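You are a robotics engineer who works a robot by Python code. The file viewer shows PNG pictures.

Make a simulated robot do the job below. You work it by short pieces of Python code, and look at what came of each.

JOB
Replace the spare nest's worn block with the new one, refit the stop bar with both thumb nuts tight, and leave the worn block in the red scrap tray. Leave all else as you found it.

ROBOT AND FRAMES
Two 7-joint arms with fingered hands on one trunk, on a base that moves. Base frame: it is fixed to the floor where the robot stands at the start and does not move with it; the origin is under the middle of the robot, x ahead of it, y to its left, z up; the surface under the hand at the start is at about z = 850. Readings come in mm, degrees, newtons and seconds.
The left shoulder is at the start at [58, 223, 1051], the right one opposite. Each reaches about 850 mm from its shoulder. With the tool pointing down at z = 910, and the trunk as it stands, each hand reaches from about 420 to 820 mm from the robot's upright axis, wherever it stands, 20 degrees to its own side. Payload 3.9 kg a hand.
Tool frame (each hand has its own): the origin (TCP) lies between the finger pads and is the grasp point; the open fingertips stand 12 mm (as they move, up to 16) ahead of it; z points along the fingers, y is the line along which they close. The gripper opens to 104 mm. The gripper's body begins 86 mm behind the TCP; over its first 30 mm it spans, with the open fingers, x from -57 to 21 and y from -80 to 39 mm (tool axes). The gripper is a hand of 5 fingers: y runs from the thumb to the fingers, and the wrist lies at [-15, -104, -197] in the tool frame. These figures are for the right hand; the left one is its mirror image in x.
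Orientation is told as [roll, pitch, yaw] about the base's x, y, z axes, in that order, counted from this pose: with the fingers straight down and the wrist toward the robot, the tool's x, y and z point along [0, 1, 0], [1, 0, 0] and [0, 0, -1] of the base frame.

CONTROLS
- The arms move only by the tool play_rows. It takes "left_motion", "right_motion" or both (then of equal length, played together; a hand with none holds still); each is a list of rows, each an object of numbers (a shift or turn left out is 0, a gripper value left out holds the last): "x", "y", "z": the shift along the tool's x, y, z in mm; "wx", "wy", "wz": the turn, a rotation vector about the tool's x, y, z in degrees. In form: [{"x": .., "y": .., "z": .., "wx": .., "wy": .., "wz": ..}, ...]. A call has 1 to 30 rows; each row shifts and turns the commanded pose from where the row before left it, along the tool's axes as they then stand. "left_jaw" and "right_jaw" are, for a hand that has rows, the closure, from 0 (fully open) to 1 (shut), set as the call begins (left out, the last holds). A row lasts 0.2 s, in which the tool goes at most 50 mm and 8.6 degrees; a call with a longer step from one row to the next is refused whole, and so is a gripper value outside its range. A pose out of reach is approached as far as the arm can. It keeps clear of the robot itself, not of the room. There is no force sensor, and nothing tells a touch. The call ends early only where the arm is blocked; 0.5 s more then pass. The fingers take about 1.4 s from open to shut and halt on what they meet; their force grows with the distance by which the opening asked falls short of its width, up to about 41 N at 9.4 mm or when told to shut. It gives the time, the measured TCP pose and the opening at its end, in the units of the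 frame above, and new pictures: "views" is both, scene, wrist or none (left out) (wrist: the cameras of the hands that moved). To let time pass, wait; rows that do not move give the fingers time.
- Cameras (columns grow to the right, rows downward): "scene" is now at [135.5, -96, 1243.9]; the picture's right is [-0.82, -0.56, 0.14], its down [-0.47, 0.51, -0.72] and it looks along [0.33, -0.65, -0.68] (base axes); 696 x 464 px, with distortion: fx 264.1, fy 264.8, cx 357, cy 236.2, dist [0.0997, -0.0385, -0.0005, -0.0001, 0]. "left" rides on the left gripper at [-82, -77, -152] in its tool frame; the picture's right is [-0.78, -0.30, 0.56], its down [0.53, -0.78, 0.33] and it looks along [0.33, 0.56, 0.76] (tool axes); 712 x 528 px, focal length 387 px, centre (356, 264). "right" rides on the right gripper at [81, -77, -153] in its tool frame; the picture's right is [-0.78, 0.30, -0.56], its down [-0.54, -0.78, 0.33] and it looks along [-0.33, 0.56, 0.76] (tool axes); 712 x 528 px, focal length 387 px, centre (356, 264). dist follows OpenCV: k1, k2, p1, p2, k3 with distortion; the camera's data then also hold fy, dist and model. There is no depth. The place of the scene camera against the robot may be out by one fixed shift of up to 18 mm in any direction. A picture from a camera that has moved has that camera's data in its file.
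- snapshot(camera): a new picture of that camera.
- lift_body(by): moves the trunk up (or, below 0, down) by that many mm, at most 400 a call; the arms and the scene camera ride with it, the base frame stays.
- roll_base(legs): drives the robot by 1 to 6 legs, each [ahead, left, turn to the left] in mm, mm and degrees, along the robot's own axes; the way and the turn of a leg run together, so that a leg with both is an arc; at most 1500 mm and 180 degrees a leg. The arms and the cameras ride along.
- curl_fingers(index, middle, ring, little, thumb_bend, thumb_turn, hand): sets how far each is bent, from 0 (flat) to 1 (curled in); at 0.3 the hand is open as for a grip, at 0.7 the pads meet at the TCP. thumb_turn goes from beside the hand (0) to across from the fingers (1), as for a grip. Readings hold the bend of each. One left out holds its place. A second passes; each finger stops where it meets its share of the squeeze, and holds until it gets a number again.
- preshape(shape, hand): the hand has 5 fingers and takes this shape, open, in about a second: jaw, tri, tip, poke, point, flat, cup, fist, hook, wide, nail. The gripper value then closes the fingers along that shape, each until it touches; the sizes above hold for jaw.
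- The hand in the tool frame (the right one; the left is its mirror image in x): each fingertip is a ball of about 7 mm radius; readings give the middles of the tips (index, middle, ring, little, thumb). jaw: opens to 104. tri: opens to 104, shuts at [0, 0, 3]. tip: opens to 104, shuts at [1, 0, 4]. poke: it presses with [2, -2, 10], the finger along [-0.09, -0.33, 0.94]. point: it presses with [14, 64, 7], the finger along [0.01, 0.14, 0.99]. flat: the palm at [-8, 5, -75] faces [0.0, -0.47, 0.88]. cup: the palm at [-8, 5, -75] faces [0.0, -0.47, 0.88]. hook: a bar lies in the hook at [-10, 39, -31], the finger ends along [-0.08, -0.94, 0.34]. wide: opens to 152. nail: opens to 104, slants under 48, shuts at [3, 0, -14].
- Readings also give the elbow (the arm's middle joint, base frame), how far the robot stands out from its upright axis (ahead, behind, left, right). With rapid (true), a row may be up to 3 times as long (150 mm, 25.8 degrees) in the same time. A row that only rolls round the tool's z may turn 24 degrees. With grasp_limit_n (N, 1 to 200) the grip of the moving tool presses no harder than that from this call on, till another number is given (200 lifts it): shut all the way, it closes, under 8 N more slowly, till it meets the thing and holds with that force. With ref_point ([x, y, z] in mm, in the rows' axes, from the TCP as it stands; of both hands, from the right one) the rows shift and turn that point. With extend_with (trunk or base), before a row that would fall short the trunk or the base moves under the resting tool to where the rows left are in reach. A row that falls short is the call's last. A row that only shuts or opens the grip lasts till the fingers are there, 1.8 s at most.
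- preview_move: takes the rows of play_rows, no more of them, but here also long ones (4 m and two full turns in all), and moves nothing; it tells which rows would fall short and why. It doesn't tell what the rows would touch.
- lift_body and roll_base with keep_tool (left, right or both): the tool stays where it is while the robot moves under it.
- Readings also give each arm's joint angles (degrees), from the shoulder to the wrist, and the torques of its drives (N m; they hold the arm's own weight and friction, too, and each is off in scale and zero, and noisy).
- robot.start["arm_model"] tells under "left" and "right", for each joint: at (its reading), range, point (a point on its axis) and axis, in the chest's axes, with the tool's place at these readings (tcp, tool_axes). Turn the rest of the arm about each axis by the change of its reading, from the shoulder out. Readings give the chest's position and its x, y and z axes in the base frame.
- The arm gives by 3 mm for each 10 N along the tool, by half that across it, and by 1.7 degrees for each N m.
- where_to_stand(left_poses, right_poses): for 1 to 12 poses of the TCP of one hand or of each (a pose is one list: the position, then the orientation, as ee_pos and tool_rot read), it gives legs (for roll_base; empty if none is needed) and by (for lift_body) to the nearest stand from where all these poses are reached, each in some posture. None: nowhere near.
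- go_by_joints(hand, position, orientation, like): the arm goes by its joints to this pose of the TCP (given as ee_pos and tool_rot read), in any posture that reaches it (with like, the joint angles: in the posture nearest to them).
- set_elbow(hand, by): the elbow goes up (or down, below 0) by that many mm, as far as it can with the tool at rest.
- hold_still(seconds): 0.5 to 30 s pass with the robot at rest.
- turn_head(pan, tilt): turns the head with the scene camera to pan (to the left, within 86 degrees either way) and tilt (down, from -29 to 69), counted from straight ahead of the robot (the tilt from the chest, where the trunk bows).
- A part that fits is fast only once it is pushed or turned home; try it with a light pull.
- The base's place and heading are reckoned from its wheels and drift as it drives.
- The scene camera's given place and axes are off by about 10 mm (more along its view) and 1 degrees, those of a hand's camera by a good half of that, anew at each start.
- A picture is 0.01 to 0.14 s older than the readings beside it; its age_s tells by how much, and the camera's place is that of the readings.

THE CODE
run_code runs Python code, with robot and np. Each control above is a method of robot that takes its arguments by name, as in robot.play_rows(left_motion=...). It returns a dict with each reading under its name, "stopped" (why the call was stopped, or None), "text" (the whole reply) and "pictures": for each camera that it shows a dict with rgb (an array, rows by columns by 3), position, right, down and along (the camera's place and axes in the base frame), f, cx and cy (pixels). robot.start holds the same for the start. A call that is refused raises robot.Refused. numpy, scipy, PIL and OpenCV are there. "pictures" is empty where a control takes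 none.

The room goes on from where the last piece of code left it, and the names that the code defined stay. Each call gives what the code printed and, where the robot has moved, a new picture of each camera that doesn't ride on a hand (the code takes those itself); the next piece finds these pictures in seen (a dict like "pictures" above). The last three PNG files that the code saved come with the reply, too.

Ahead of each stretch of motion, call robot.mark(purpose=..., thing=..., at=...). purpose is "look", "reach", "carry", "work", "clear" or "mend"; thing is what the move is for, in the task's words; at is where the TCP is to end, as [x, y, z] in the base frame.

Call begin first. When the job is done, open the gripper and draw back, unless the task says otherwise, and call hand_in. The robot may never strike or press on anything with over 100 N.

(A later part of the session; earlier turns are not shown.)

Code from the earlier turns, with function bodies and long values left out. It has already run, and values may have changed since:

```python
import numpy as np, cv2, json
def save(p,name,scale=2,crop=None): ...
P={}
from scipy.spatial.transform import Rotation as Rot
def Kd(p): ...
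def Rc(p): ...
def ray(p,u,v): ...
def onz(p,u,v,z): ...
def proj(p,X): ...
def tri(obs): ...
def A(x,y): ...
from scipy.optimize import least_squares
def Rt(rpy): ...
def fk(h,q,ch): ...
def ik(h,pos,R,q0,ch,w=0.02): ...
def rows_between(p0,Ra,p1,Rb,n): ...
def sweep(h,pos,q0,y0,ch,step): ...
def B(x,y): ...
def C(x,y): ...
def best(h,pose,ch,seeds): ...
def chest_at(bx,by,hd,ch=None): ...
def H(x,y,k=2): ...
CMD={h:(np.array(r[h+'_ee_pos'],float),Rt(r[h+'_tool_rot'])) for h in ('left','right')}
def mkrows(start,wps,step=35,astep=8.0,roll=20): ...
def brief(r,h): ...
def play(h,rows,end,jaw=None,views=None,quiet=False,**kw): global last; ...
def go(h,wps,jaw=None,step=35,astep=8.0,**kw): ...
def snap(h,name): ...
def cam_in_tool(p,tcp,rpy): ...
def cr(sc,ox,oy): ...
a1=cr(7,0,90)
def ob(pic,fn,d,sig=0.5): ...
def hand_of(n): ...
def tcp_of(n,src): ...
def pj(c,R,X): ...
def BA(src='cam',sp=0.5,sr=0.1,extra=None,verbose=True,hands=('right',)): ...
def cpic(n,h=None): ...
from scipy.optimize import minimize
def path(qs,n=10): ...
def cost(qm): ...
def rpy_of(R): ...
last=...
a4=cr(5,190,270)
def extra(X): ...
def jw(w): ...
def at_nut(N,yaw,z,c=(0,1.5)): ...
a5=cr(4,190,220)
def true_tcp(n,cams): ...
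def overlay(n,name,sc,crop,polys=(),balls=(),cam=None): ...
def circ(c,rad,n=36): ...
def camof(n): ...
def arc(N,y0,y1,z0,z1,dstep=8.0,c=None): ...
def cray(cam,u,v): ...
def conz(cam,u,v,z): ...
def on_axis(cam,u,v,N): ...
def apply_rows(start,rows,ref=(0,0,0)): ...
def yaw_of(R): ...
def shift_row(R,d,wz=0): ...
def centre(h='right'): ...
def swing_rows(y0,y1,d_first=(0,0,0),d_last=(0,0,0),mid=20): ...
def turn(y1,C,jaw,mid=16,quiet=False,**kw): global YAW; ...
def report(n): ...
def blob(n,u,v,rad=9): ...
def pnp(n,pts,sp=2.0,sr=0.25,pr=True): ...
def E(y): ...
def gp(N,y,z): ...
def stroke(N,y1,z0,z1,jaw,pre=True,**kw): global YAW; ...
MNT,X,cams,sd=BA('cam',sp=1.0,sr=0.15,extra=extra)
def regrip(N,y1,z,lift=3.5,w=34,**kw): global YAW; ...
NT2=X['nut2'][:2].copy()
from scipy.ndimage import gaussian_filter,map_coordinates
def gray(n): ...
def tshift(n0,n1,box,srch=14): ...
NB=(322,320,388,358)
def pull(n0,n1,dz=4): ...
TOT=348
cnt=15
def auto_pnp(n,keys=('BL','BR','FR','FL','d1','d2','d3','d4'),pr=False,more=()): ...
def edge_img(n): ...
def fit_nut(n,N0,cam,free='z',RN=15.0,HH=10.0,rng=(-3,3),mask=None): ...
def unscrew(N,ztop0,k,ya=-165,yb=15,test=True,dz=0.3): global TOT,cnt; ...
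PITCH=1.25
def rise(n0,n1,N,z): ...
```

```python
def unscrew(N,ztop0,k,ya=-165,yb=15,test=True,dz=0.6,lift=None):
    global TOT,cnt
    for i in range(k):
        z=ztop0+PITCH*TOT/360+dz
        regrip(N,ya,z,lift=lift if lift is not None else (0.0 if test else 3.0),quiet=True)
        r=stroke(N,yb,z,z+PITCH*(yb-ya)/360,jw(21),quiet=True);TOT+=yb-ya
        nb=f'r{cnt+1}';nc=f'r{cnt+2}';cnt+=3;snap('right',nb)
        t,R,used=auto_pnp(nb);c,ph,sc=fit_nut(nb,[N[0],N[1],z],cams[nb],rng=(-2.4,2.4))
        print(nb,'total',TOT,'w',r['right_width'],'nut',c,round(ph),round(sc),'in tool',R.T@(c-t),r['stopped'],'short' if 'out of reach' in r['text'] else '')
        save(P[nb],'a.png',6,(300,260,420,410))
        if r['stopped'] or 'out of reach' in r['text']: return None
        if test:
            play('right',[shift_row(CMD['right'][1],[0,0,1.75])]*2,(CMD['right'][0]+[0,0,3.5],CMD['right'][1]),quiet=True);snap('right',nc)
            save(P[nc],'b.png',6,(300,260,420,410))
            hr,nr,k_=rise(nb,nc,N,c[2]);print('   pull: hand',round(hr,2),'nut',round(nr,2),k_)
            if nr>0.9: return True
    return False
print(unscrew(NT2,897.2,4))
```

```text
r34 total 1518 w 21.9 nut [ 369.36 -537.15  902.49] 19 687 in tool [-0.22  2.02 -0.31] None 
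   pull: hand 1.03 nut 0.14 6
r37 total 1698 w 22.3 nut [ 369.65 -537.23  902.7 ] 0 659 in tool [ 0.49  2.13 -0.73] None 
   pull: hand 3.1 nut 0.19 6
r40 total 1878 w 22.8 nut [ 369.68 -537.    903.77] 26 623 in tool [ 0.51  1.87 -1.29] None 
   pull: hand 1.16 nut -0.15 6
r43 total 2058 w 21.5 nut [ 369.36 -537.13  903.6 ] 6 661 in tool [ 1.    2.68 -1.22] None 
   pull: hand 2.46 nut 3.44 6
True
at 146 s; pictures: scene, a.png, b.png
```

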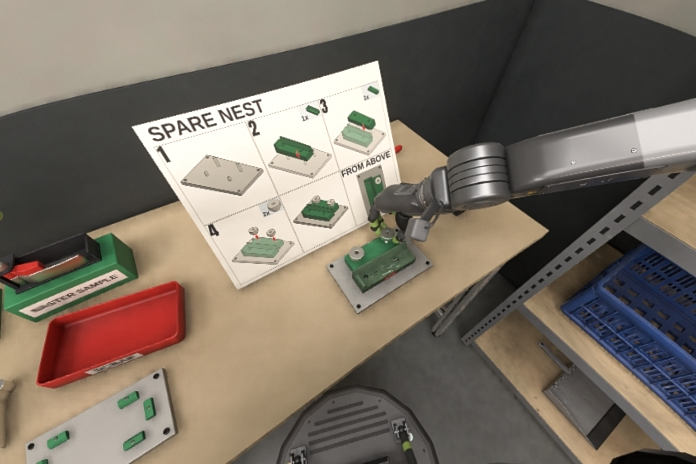

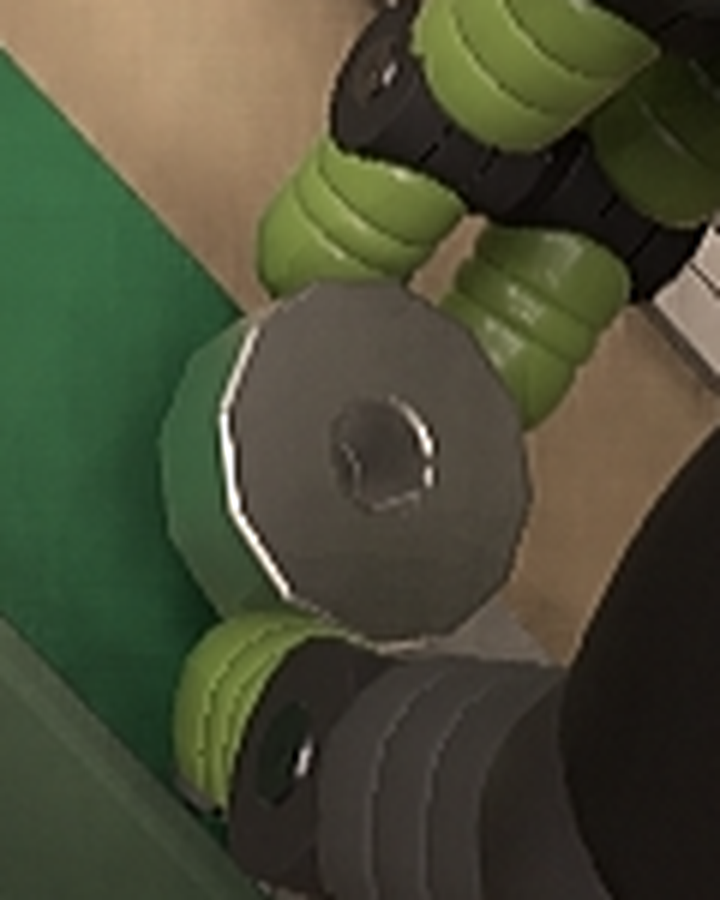

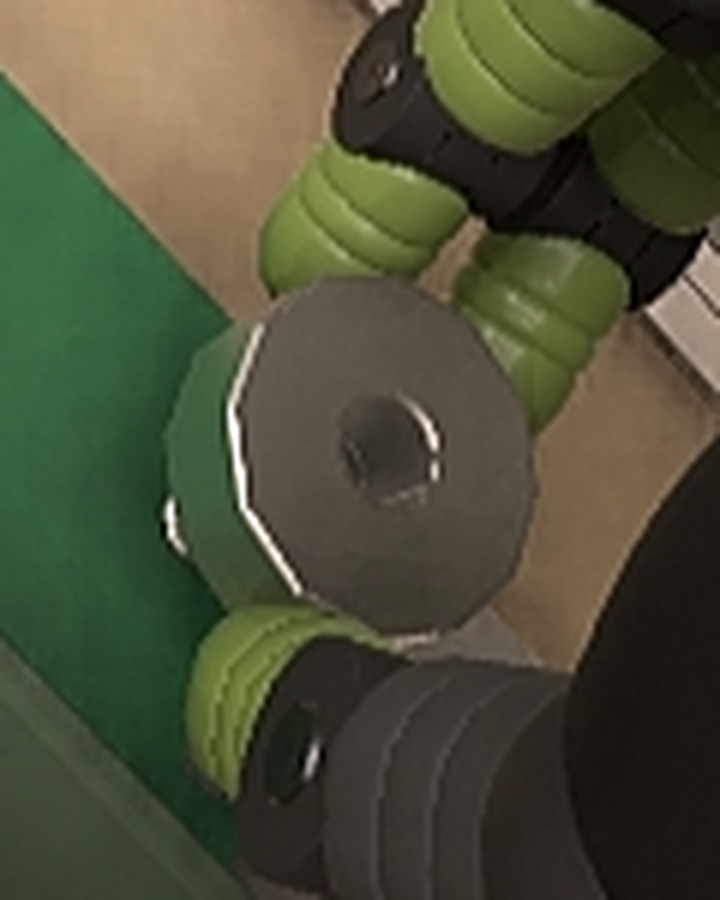

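```python
c,w=cray(cams['r1'],*a1(615,1328));print('plate bottom',on_axis(cams['r1'],*a1(615,1328),X['pFR']),on_axis(cams['r4'],*a4(364,72),X['pBR']),on_axis(cams['r5'],*a5(326,188),X['pBR']))
robot.mark(purpose="carry", thing="right thumb nut", at=[312,-358,866])
p0,R_=CMD['right']
r=go('right',[(p0+[0,0,8],R_,1),(p0+[0,0,24],R_,1)])
p=snap('right','r50');save(p,'a.png',6,(270,260,420,430));print(r['right_fingertips'])
def fit_nut5(n,c0,cam,ph0=None,RN=15.0,HH=10.0,tilt_w=0.3):
    # nut pose (centre of top, tilt) in the frame of cam
    G=edge_img(n);a=P[n]['rgb'].astype(float)
    fing=(a[...,1]>a[...,2]*1.45)&(a[...,0]>a[...,2]*1.2)&(a[...,1]>a[...,0]*1.05)
    fing=cv2.dilate(fing.astype(np.uint8),np.ones((4,4)))>0
    up=np.sign((cam[0]-c0)[2])
    def model(x):
        Rn=Rot.from_rotvec(np.radians([x[3]*3,x[4]*3,0])).as_matrix();c=c0+x[:3]
        ang=np.radians(x[5]*5+30*np.arange(13));V=np.c_[np.cos(ang),np.sin(ang),0*ang]*RN
        f_=np.linspace(.12,.88,7)[None,:,None];pts=(V[:-1,None]*(1-f_)+V[1:,None]*f_).reshape(-1,3)
        tg=np.repeat(V[1:]-V[:-1],7,0);near=pts[:,:2]@(cam[0]-c0)[:2]>0.25*RN*np.linalg.norm((cam[0]-c0)[:2])
        W=np.r_[pts,pts[near]-[0,0,HH*up],(pts/RN*4.1)[::2]];T=np.r_[tg,tg[near],tg[::2]]
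        return W@Rn.T+c,T@Rn.T
    def score(x):
        W,T=model(x);q=pj(*cam,W);d=pj(*cam,W+T*.01)-q;d/=np.linalg.norm(d,axis=1)[:,None];nx,ny=-d[:,1],d[:,0];s=0
        for gx,gy in G: s=s+(map_coordinates(gx,[q[:,1],q[:,0]],order=1)*nx+map_coordinates(gy,[q[:,1],q[:,0]],order=1)*ny)**2
        s=np.minimum(np.sqrt(s),25)**.7;ok=~fing[q[:,1].round().astype(int),q[:,0].round().astype(int)]
        return (s*ok).sum()-3*x[2]**2-tilt_w*(x[3]**2+x[4]**2)
    cand=[np.array([dx,dy,0,0,0,ph]) for dx in np.arange(-3,3.1,.75) for dy in np.arange(-3,3.1,.75) for ph in range(6)]
    cand.sort(key=lambda x:-score(x));res=[]
    for x0 in cand[:5]:
        for _ in range(2):
            so=minimize(lambda x:-score(x),x0,method='Nelder-Mead',options=dict(initial_simplex=x0+np.r_[np.zeros((1,6)),np.eye(6)*.5],maxfev=500));x0=so.x
        res.append((so.fun,so.x))
    fv,x=min(res,key=lambda a:a[0]);return c0+x[:3],x[3:5]*3,x[5]*5%30,-fv,model(x)[0]
for n in ('r40','r43','r44','r50'):
    o=fit_nut5(n,np.array([0.5,2,-1.2]),MNT['right']);print(n,o[:4])
overlay('r50','b.png',8,(300,260,420,410),balls=[(w,.1) for w in o[4]],cam=MNT['right'])
```

```text
plate bottom [ 278.59 -591.02  847.04] [ 397.23 -594.11  847.2 ] [ 396.88 -593.82  844.09]
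t 146.8 right pos [ 368.8 -538.5  928.2] rot [ 0.  -0.3 14.5] w 22.1 | err [-2.35 -1.28 -3.75] [ 0.08 -0.29 -0.5 ] stopped None
    q [ 110.7   54.  -124.3  125.2 -121.7   39.2 -130. ] elbow [  59.7 -767.3 1238. ]
[[8.7, 19.0, 4.4], [-9.1, 17.4, 3.3], [-25.3, -5.4, -62.9], [-35.9, -6.8, -68.2], [0.3, -18.8, 3.3]]
r40 (array([ 0.39,  2.12, -1.26]), array([3.77, 0.07]), np.float64(21.497839856210923), np.float64(865.0263204193202))
r43 (array([ 0.99,  2.71, -1.31]), array([1.19, 1.65]), np.float64(9.799829099677865), np.float64(912.1299266316532))
r44 (array([ 1.03,  3.03, -2.09]), array([2.65, 1.63]), np.float64(9.268294698011008), np.float64(868.2609637683632))
r50 (array([ 1.62,  2.67, -1.85]), array([3.57, 1.8 ]), np.float64(13.753916717759607), np.float64(903.1622470287249))
at 147 s; pictures: scene, a.png, b.png
```

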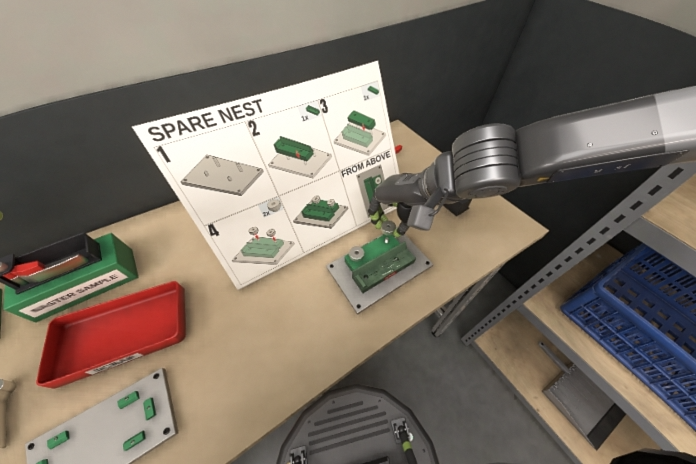

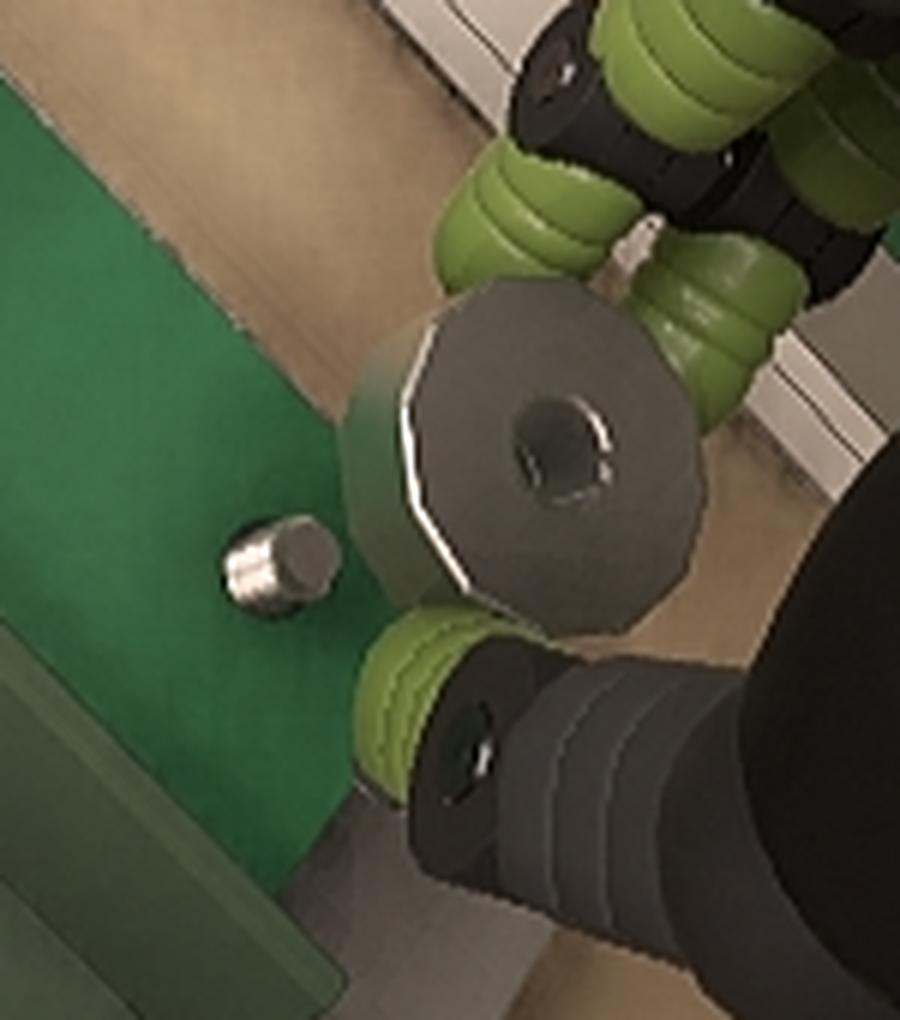

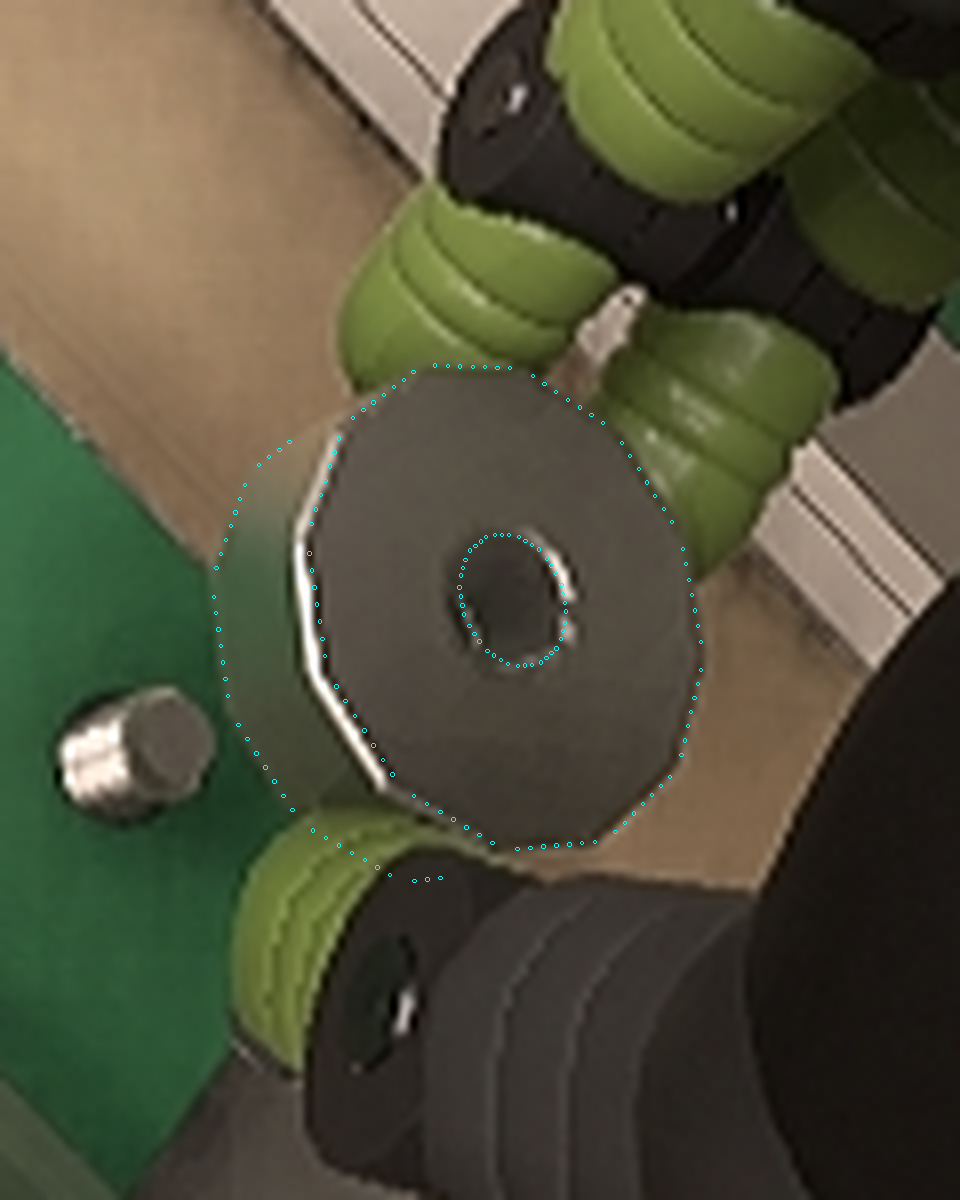

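```python
t,R,used=auto_pnp('r50');print(used,t,'stud2',conz(cams['r50'],*cr(8,300,260)(168,738),888.4),on_axis(cams['r50'],*cr(8,300,260)(168,738),NT2))
def spline(pts,n):
    from scipy.interpolate import PchipInterpolator
    pts=np.array(pts,float);s=np.r_[0,np.cumsum(np.linalg.norm(np.diff(pts[:,:3],axis=0),axis=1)+2*np.abs(np.diff(pts[:,3])))]
    f=PchipInterpolator(s/s[-1],pts);u=np.linspace(0,1,n+1)[1:];u=0.55*u+0.45*(3*u**2-2*u**3)
    return [(a[:3],Rt([0,0,a[3]]),1) for a in f(u)]
def flow(h,pts,jaw=None,step=40,astep=8.3,tail=(),dry=False,**kw):
    p0,R_=CMD[h];y0=yaw_of(R_);y0+=360*round((pts[0][3]-y0)/360)
    for n in range(2,31):
        rows,end=mkrows(CMD[h],spline([[*p0,y0]]+list(pts),n))
        if max(np.linalg.norm([o['x'],o['y'],o['z']]) for o in rows)<step and max(np.linalg.norm([o['wx'],o['wy'],o['wz']]) for o in rows)<astep: break
    r2,end=mkrows(end,list(tail));rows+=r2
    pv=robot.preview_move(**{h+'_motion':rows})
    if dry or 'every row is in reach' not in pv['text']:
        print('NOT MOVED:',len(rows),pv['text']);return None
    return play(h,rows,end,jaw,**kw)
r=flow('right',[[352,-470,934,0],[318,-372,915,-20],[312,-358,880,-25]],tail=[([312,-358,870],-25,1),([312,-358,865],-25,1),([312,-358,862.3],-25,1)])
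p=snap('right','r51');report('r51');save(p,'a.png',6,(270,260,420,430));print(r['right_joint torques'])
print(fit_nut5('r51',np.array([1,2.5,-1.8]),MNT['right'])[:4])
```

```text
['BL'] [ 366.81 -538.15  929.02] stud2 [ 368.51 -536.45  888.4 ] [ 369.48 -537.03  886.5 ]
t 149.5 right pos [ 311.5 -357.1  861.8] rot [  0.   -0.1 -25.2] w 22.8 | err [-0.5  0.9 -0.5] [-0.04 -0.09 -0.2 ] stopped None
    q [  88.     9.3 -115.7  131.5 -139.3   97.8  -48.5] elbow [ 257.4 -610.3 1152.4]
  cam-cmd [-2.2   2.37  0.61] rpy [  0.09  -0.11 -25.23] tips [[8.7, 19.0, 4.4], [-9.1, 17.4, 3.3], [-0.4, -20.5, 3.1]]
[11.51, -0.38, 4.55, 2.1, -0.02, 0.13, -0.08]
(array([ 0.37,  2.48, -1.68]), array([-1.65,  0.56]), np.float64(13.215958021054405), np.float64(876.8016023318859))
at 149 s; pictures: scene, a.png
```

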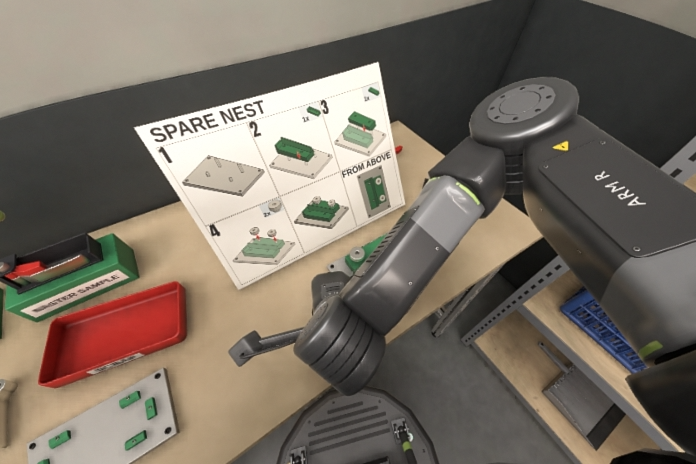

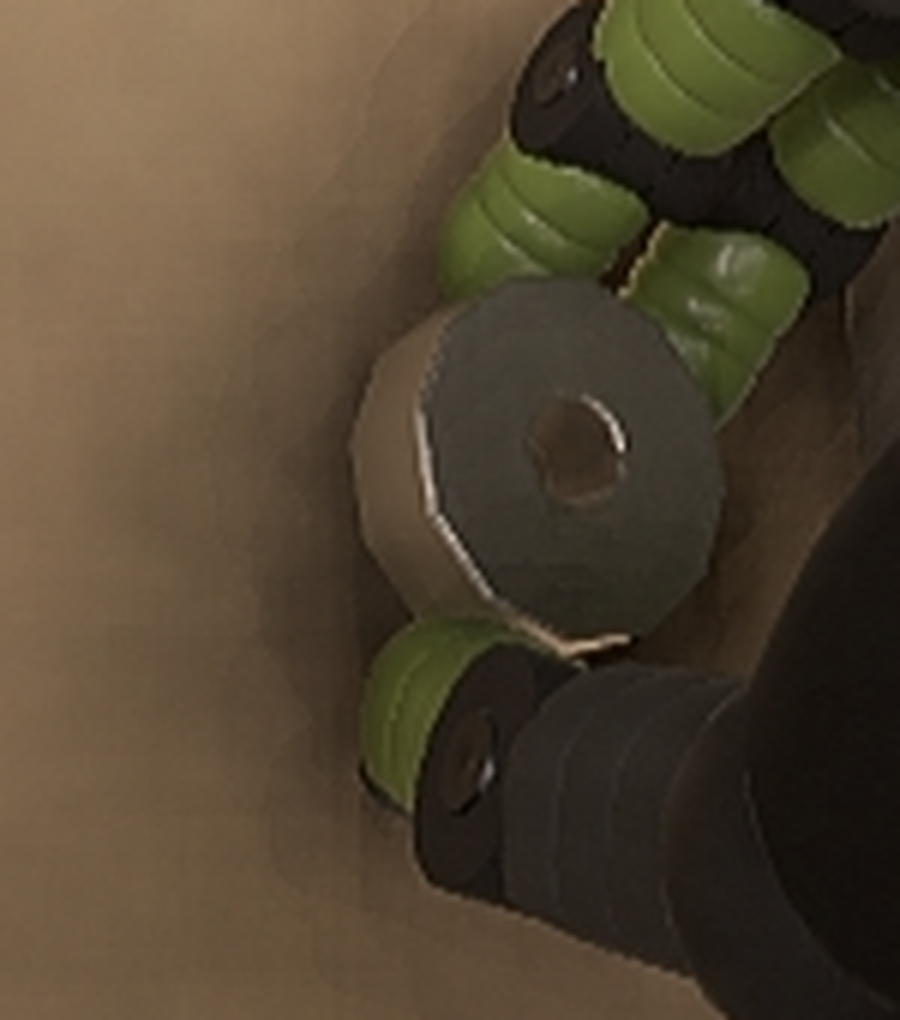

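```python
robot.mark(purpose="clear", thing="right thumb nut", at=[312,-358,900])
r=play('right',[{}],CMD['right'],jaw=jw(40),quiet=True)
p=snap('right','r52');save(p,'a.png',1.5)
o=fit_nut5('r52',np.array([0.4,2.5,-1.7]),MNT['right']);print(o[:4]);t,R,used=auto_pnp('r52');print(used,t,t+R@o[0])
BENCH2=dict(pos=t+R@o[0],cmd=CMD['right'],intool=o[0])
robot.mark(purpose="reach", thing="left thumb nut", at=[372,-461,898])
NT1=X['nut1'][:2].copy()
pe,Re=gp(NT1,-120,897.8)
r=flow('right',[[312,-358,890,-28],[335,-400,925,-70],[pe[0],pe[1],921,-118]],tail=[(pe+[0,0,11],Re,1),(pe+[0,0,4],Re,1),(pe,Re,1)]);YAW=-120
p=snap('right','r53');report('r53');save(p,'b.png',6,(270,260,420,430))
t,R,used=auto_pnp('r53');print(used,t,R.T@(X['nut1']-t));print(fit_nut5('r53',R.T@(X['nut1']-t),MNT['right'])[:4])
```

```text
(array([ 0.69,  6.05, -2.45]), array([-1.78, -0.13]), np.float64(14.777624472419557), np.float64(957.5314133517528))
['d1', 'd2', 'd3', 'd4'] [ 311.08 -356.68  860.9 ] [ 316.84 -358.63  863.36]
t 156.1 right pos [ 367.3 -462.2  900.5] rot [   0.1   -0.9 -120.5] w 41.2 | err [-2.88 -2.31  4.1 ] [-0.83  0.37 -0.5 ] stopped None
    q [  99.8    7.3 -114.8   95.8  -81.7  103.4    3.5] elbow [ 265.5 -601.2 1220.4]
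  cam-cmd [-1.16 -1.23  4.14] rpy [   0.12   -0.76 -120.47] tips [[8.7, 27.1, 4.2], [-8.7, 25.8, 1.3], [0.2, -28.9, 2.5]]
['BL', 'BR', 'FR'] [ 369.48 -461.3   900.18] [ 1.83 -1.38  2.89]
(array([ 2.42, -1.61,  3.04]), array([0.73, 1.85]), np.float64(28.720496827131214), np.float64(668.3365757441755))
at 156 s; pictures: scene, a.png, b.png
```

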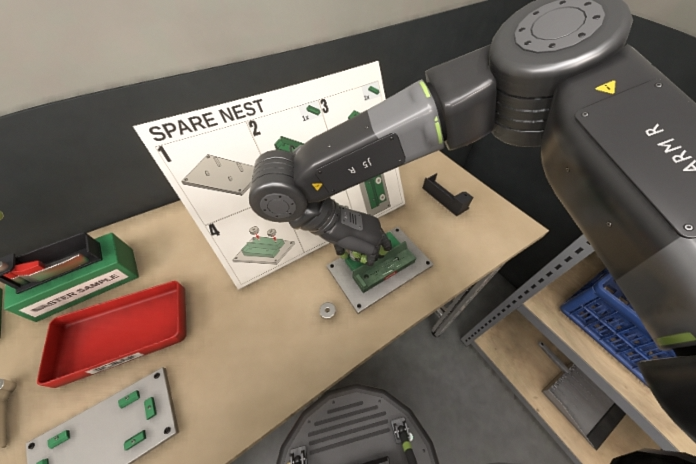

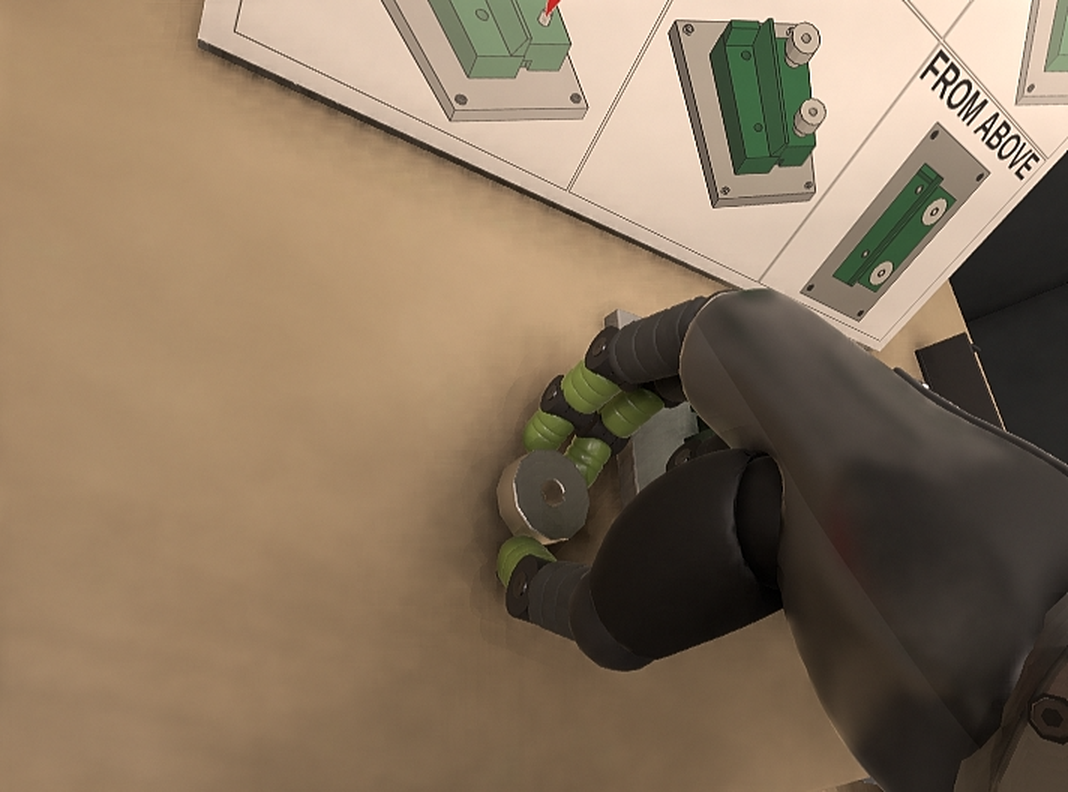

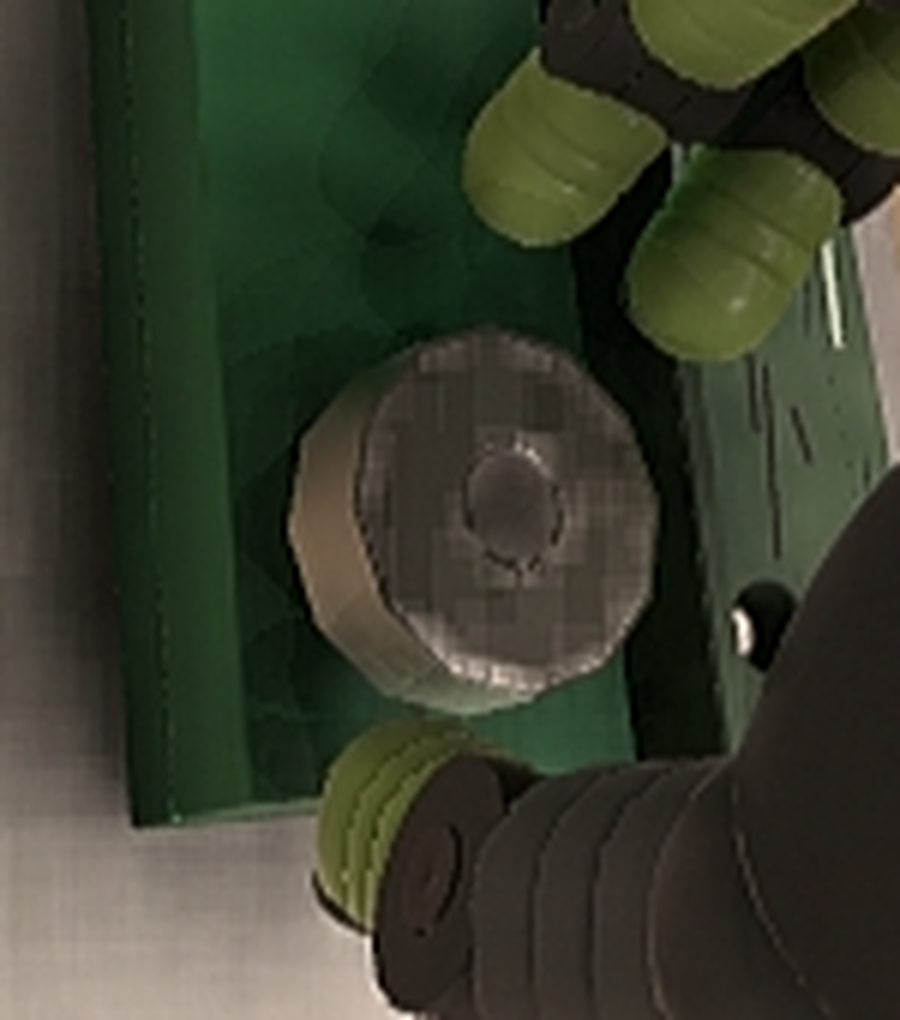

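```python
robot.mark(purpose="work", thing="left thumb nut", at=[372,-461,898])
NC1=NT1+[2.0,1.2]
r=go('right',[(*gp(NC1,-112,897.8),1)],jaw=jw(34),quiet=True);YAW=-112
snap('right','r54');t,R,used=auto_pnp('r54');print(used,t,R.T@(X['nut1']-t),P['r54']['tips'][[0,1,4]])
d=R.T@(X['nut1']-t)-[0.3,1.5,0]
if np.linalg.norm(d[:2])<2.5:
    r=stroke(NC1,-87,897.8,897.8,1.0)
    snap('right','r55');t,R,used=auto_pnp('r55');print(used,t,R.T@(X['nut1']-t),P['r55']['tips'][[0,1,4]],r['right_joint torques'])
    print(fit_nut5('r54',R.T@(X['nut1']-t),MNT['right'])[:4],fit_nut5('r55',R.T@(X['nut1']-t),MNT['right'])[:4])
    save(P['r55'],'b.png',6,(270,260,420,430))
save(P['r54'],'a.png',6,(270,260,420,430))
```

```text
['BL', 'BR', 'FR'] [ 371.65 -456.23  896.18] [ 1.95  4.46 -1.08] [[  7.8  22.    2.7]
 [ -8.9  18.1   0.9]
 [ -1.  -17.    1. ]]
at 157 s; pictures: scene, a.png
```

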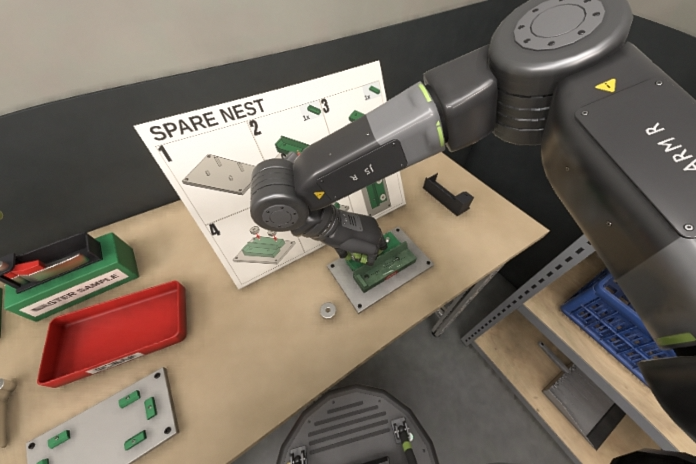

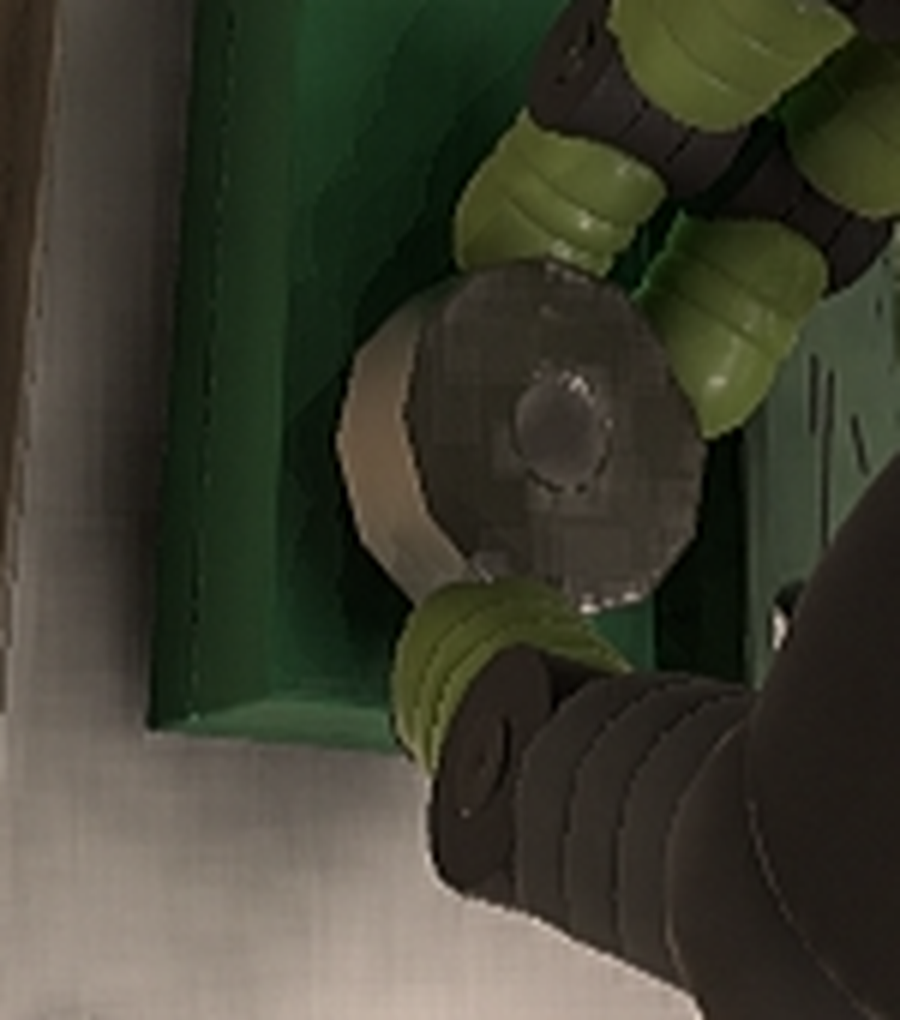

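```python
brief(last,'right')
NC1=NT1+[1.8,0.0]
r=stroke(NC1,-87,898.2,898.2,1.0)
snap('right','r55');t,R,used=auto_pnp('r55');print(used,t,R.T@(X['nut1']-t),P['r55']['tips'][[0,1,4]],r['right_joint torques'])
for n in ('r53','r54','r55'):
    t,R,used=auto_pnp(n);print(n,fit_nut(n,X['nut1'],cams[n],rng=(-.8,.8)))
save(P['r55'],'b.png',6,(270,260,420,430))
```

```text
t 156.8 right pos [ 369.5 -456.8  896.6] rot [  -0.2   -0.3 -112.6] w 32.1 | err [-2.72  2.07 -0.01] [-0.2  0.3 -0.6] stopped None
    q [ 100.3    7.1 -115.4   98.4  -85.5  102.    -1.3] elbow [ 266.8 -596.4 1219.9]
t 158.3 right pos [ 368.5 -458.9  894.3] rot [  0.    0.1 -87.4] w 19.1 | err [-3.98  1.37 -3.1 ] [ 0.1  0.  -0.4] stopped None
    q [ 103.     8.9 -118.2  109.3  -98.4   96.9  -15.7] elbow [ 262.  -607.7 1232.9]
['BL', 'BR', 'FL', 'd2'] [ 370.43 -456.67  894.38] [ 1.11  4.46 -2.91] [[  5.2  19.5   4.2]
 [-13.   12.5   1.5]
 [  7.  -15.    2.3]] [16.54, 2.6, 3.92, -1.12, -0.76, 1.58, 0.08]
r53 (array([ 371.85, -461.22,  896.99]), np.float64(0.9776204842561009), np.float64(417.7343839628565))
r54 (array([ 371.68, -460.97,  896.75]), np.float64(12.823583035889978), np.float64(347.8286075165751))
r55 (array([ 371.78, -461.1 ,  896.54]), np.float64(0.6438961096252216), np.float64(422.8458315705493))
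at 158 s; pictures: scene, b.png
```

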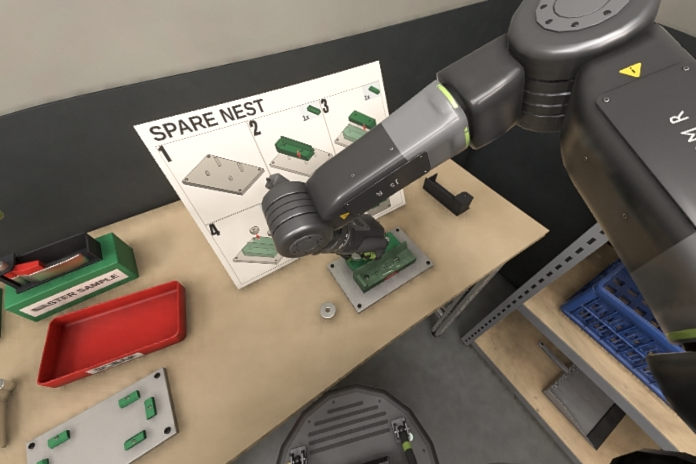

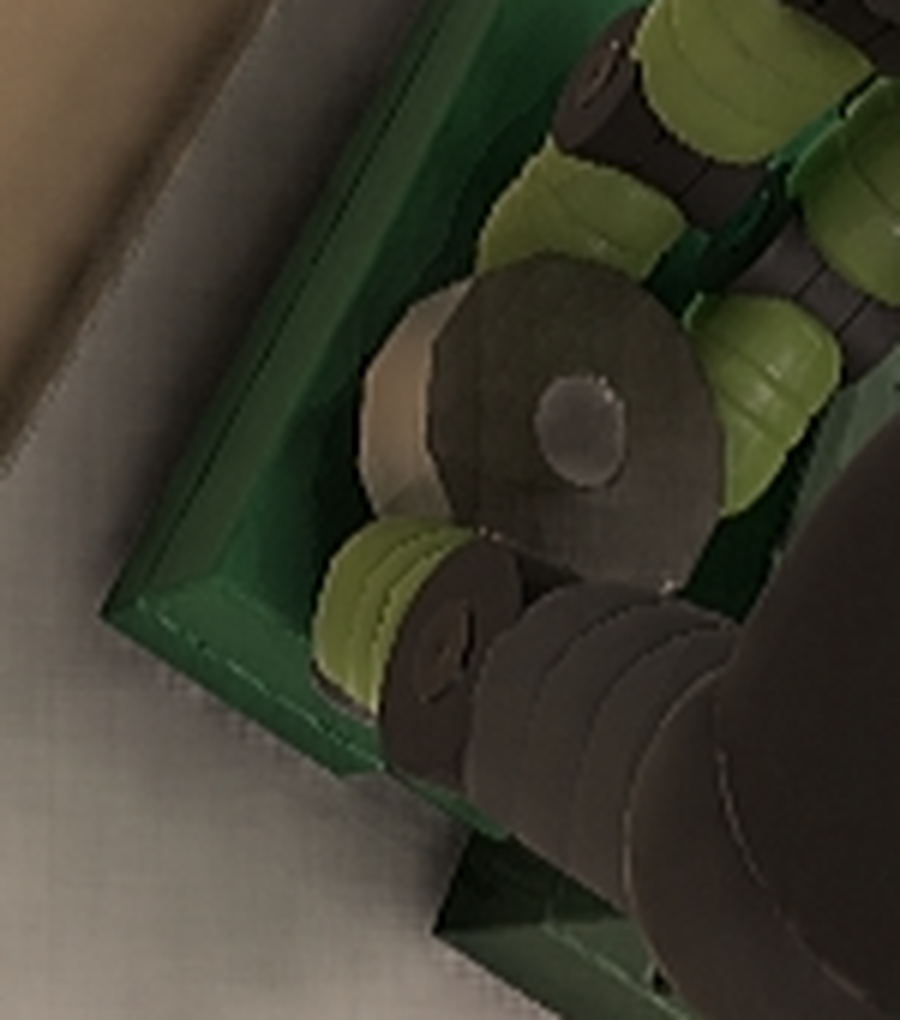

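```python
r=stroke(NC1,-45,898.6,898.8,None,pre=False)
snap('right','r56');t,R,used=auto_pnp('r56');print(used,t,R.T@(X['nut1']-t),P['r56']['tips'][[0,1,4]],r['right_joint torques'])
print(fit_nut('r56',X['nut1'],cams['r56'],rng=(-.8,.8)))
save(P['r56'],'b.png',6,(270,260,420,430))
```

```text
t 159.8 right pos [ 364.7 -462.8  894.7] rot [ -0.4  -0.1 -45.8] w 19.3 | err [-8.94 -2.05 -3.77] [-0.35  0.21 -0.8 ] stopped None
    q [ 106.3   17.3 -123.6  124.6 -123.1   84.2  -42.6] elbow [ 230.4 -648.4 1251.9]
['BL', 'd1', 'd2', 'd3', 'd4'] [ 364.85 -461.92  893.68] [ 5.51  4.2  -3.61] [[  3.2  19.9   3. ]
 [ -8.4  11.9   1.3]
 [ 10.  -15.2   1.9]] [16.46, -1.65, 8.04, -2.95, -2.42, 0.01, 0.28]
(array([ 371.74, -461.  ,  896.92]), np.float64(17.789123524862585), np.float64(443.7266067464556))
at 160 s; pictures: scene, b.png
```

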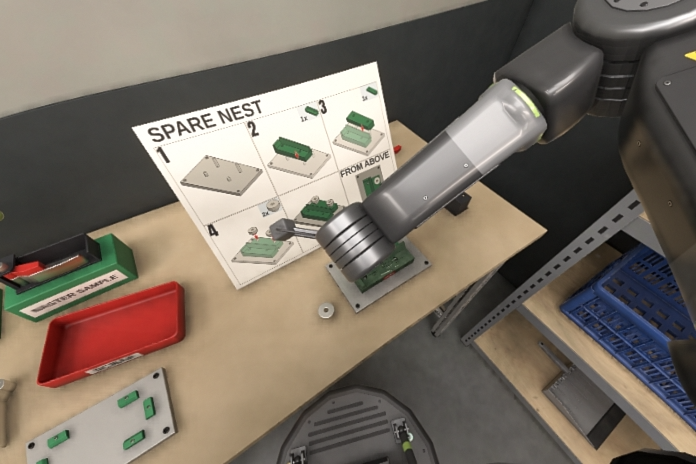

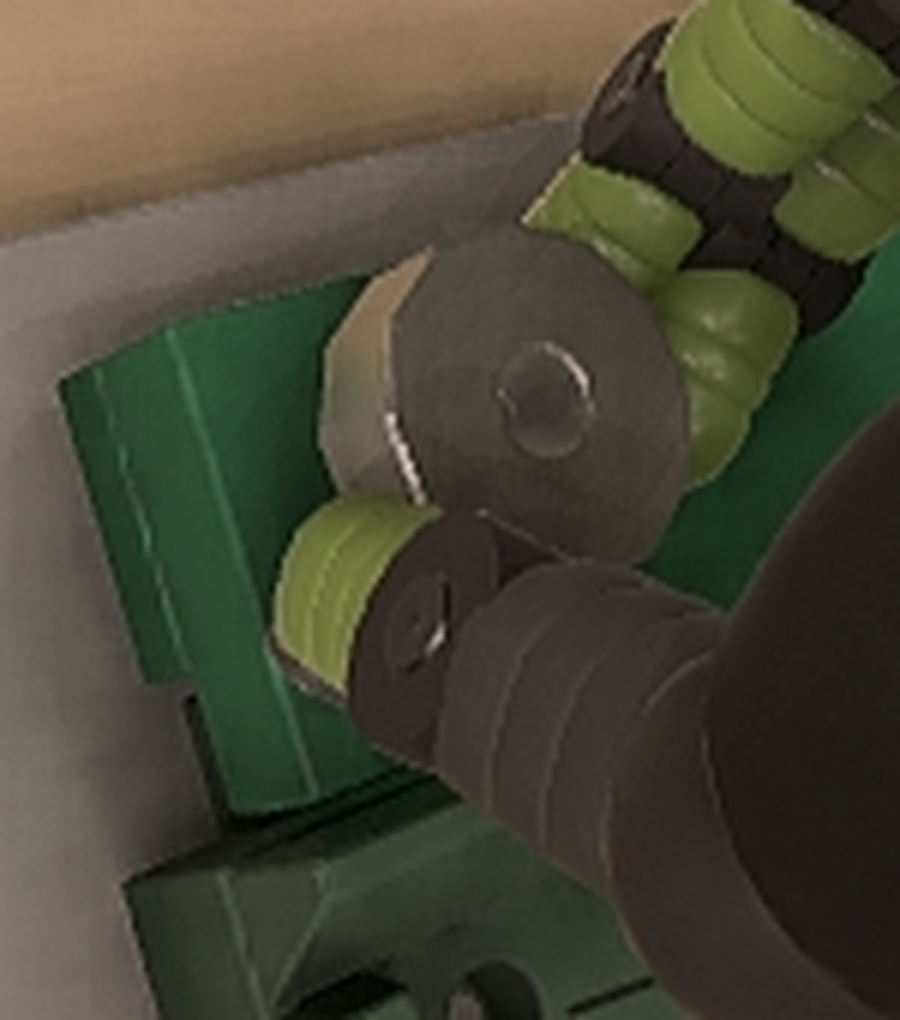

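```python
robot.mark(purpose="mend", thing="grip on left thumb nut", at=[372,-461,898])
NC1=NT1+[1.5,0.0]
r=regrip(NC1,-112,898.6,lift=4,w=36)
snap('right','r57');t,R,used=auto_pnp('r57');print(used,t,R.T@(X['nut1']-t),P['r57']['tips'][[0,1,4]],r['right_joint torques'])
print(fit_nut('r57',X['nut1'],cams['r57'],rng=(-.8,.8)))
for n in ('r53','r54','r55','r56','r57'):
    t,R,used=auto_pnp(n);o=fit_nut5(n,X['nut1'],cams[n],tilt_w=5);print(n,o[:4])
save(P['r57'],'b.png',6,(270,260,420,430))
```

```text
t 161.8 right pos [ 369.7 -459.6  896.1] rot [   0.     0.  -112.5] w 36.9 | err [-2.02  0.47 -1.31] [ 0.   0.  -0.5] stopped None
    q [  97.1    8.7 -112.2   98.6  -88.6  105.1   -1.3] elbow [ 263.6 -609.1 1205.6]
['BL', 'BR'] [ 372.12 -459.06  895.4 ] [ 0.42  2.01 -1.87] [[  9.2  24.4   3.9]
 [ -8.6  24.6   3.9]
 [ -0.8 -26.1   3.2]] [14.32, -0.87, 5.3, 0.12, 0.4, 0.82, 0.01]
(array([ 371.68, -461.02,  897.13]), np.float64(11.413304310590364), np.float64(469.9714231900748))
r53 (array([ 372.77, -461.31,  897.66]), array([-0.3 , -2.23]), np.float64(1.1272840968763909), np.float64(659.0544982402567))
r54 (array([ 372.48, -461.01,  897.35]), array([ 0.34, -1.92]), np.float64(6.1429747236919425), np.float64(524.2262515017509))
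r55 (array([ 371.97, -460.8 ,  896.68]), array([ 2.38, -1.46]), np.float64(11.959139508072788), np.float64(552.180359788896))
r56 (array([ 371.58, -460.74,  897.66]), array([ 2.56, -1.91]), np.float64(4.1693934418689835), np.float64(577.7940084169762))
r57 (array([ 372.41, -461.16,  897.44]), array([ 0.2 , -2.36]), np.float64(8.968154076823717), np.float64(693.7103672907556))
at 162 s; pictures: scene, b.png
```

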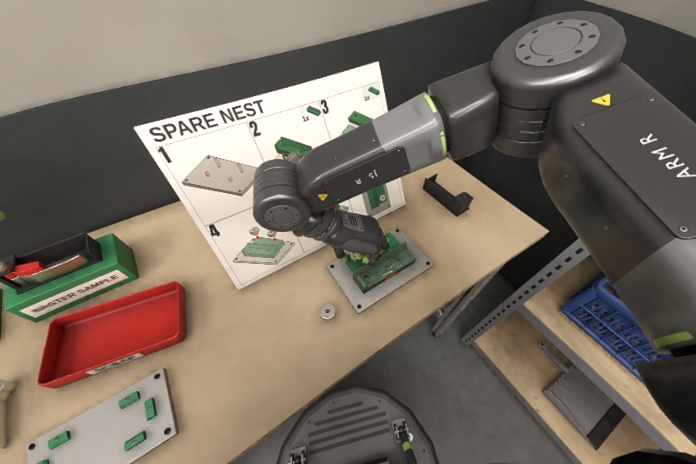

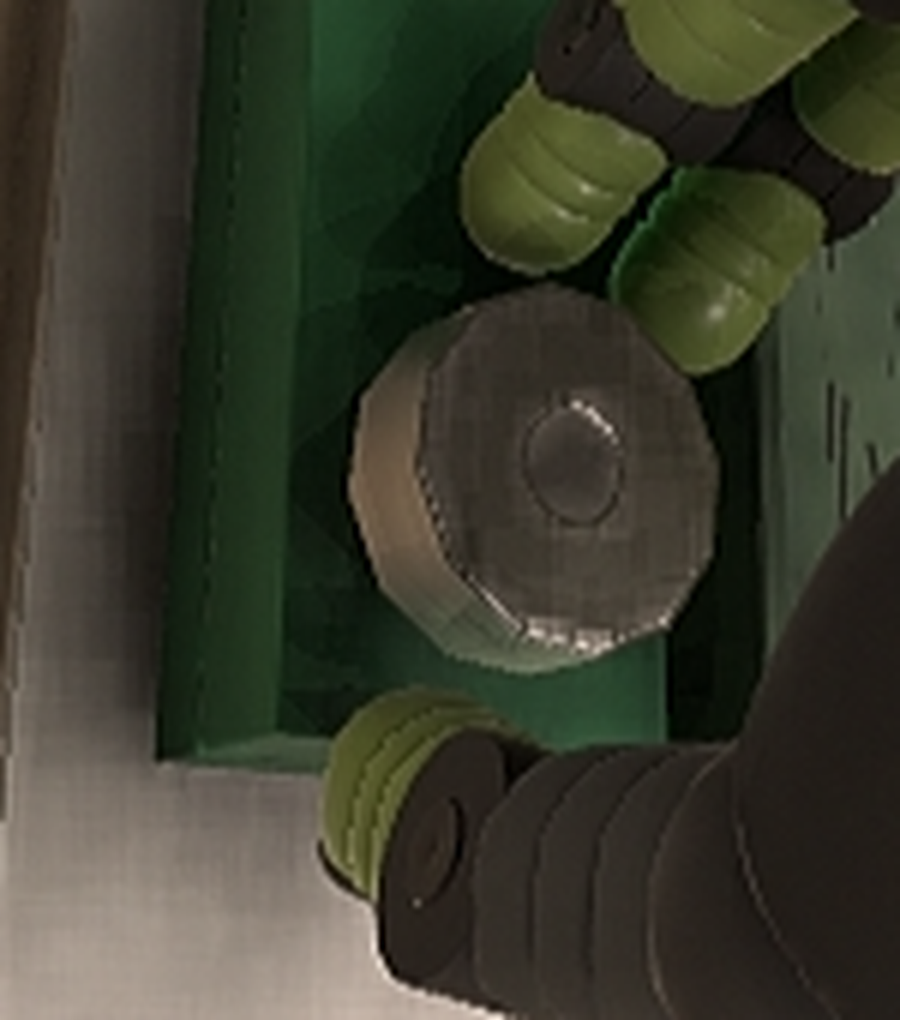

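```python
robot.mark(purpose="work", thing="left thumb nut", at=[372,-461,898])
r=go('right',[(*gp(NC1,-112,901.0),1)],quiet=True)
r=stroke(NC1,-42,900.5,900.2,1.0)
snap('right','r58');t,R,used=auto_pnp('r58');print(used,t,R.T@(X['nut1']-t),P['r58']['tips'][[0,1,4]],r['right_joint torques'])
print(fit_nut5('r58',X['nut1'],cams['r58'],tilt_w=5)[:4])
save(P['r58'],'b.png',6,(270,260,420,430))
```

```text
t 165.3 right pos [ 369.3 -462.3  896.6] rot [ -0.1  -0.2 -42.3] w 14.3 | err [-4.15 -1.5  -3.3 ] [-0.21 -0.08 -0.3 ] stopped None
    q [ 106.2   18.7 -123.6  125.2 -125.5   82.9  -45.6] elbow [ 223.3 -655.2 1253.1]
['BL', 'd1', 'd3', 'd4'] [ 369.36 -462.01  896.7 ] [ 2.29  1.13 -0.57] [[ 10.   16.3   3.4]
 [ -8.1  12.6   3.2]
 [ -0.8 -18.4   1.1]] [15.02, -1.82, 7.41, 0.5, -1.14, -0.37, 0.16]
(array([ 371.37, -461.1 ,  897.05]), array([1.61, 0.68]), np.float64(10.062659209291951), np.float64(591.4363881319506))
at 165 s; pictures: scene, b.png
```

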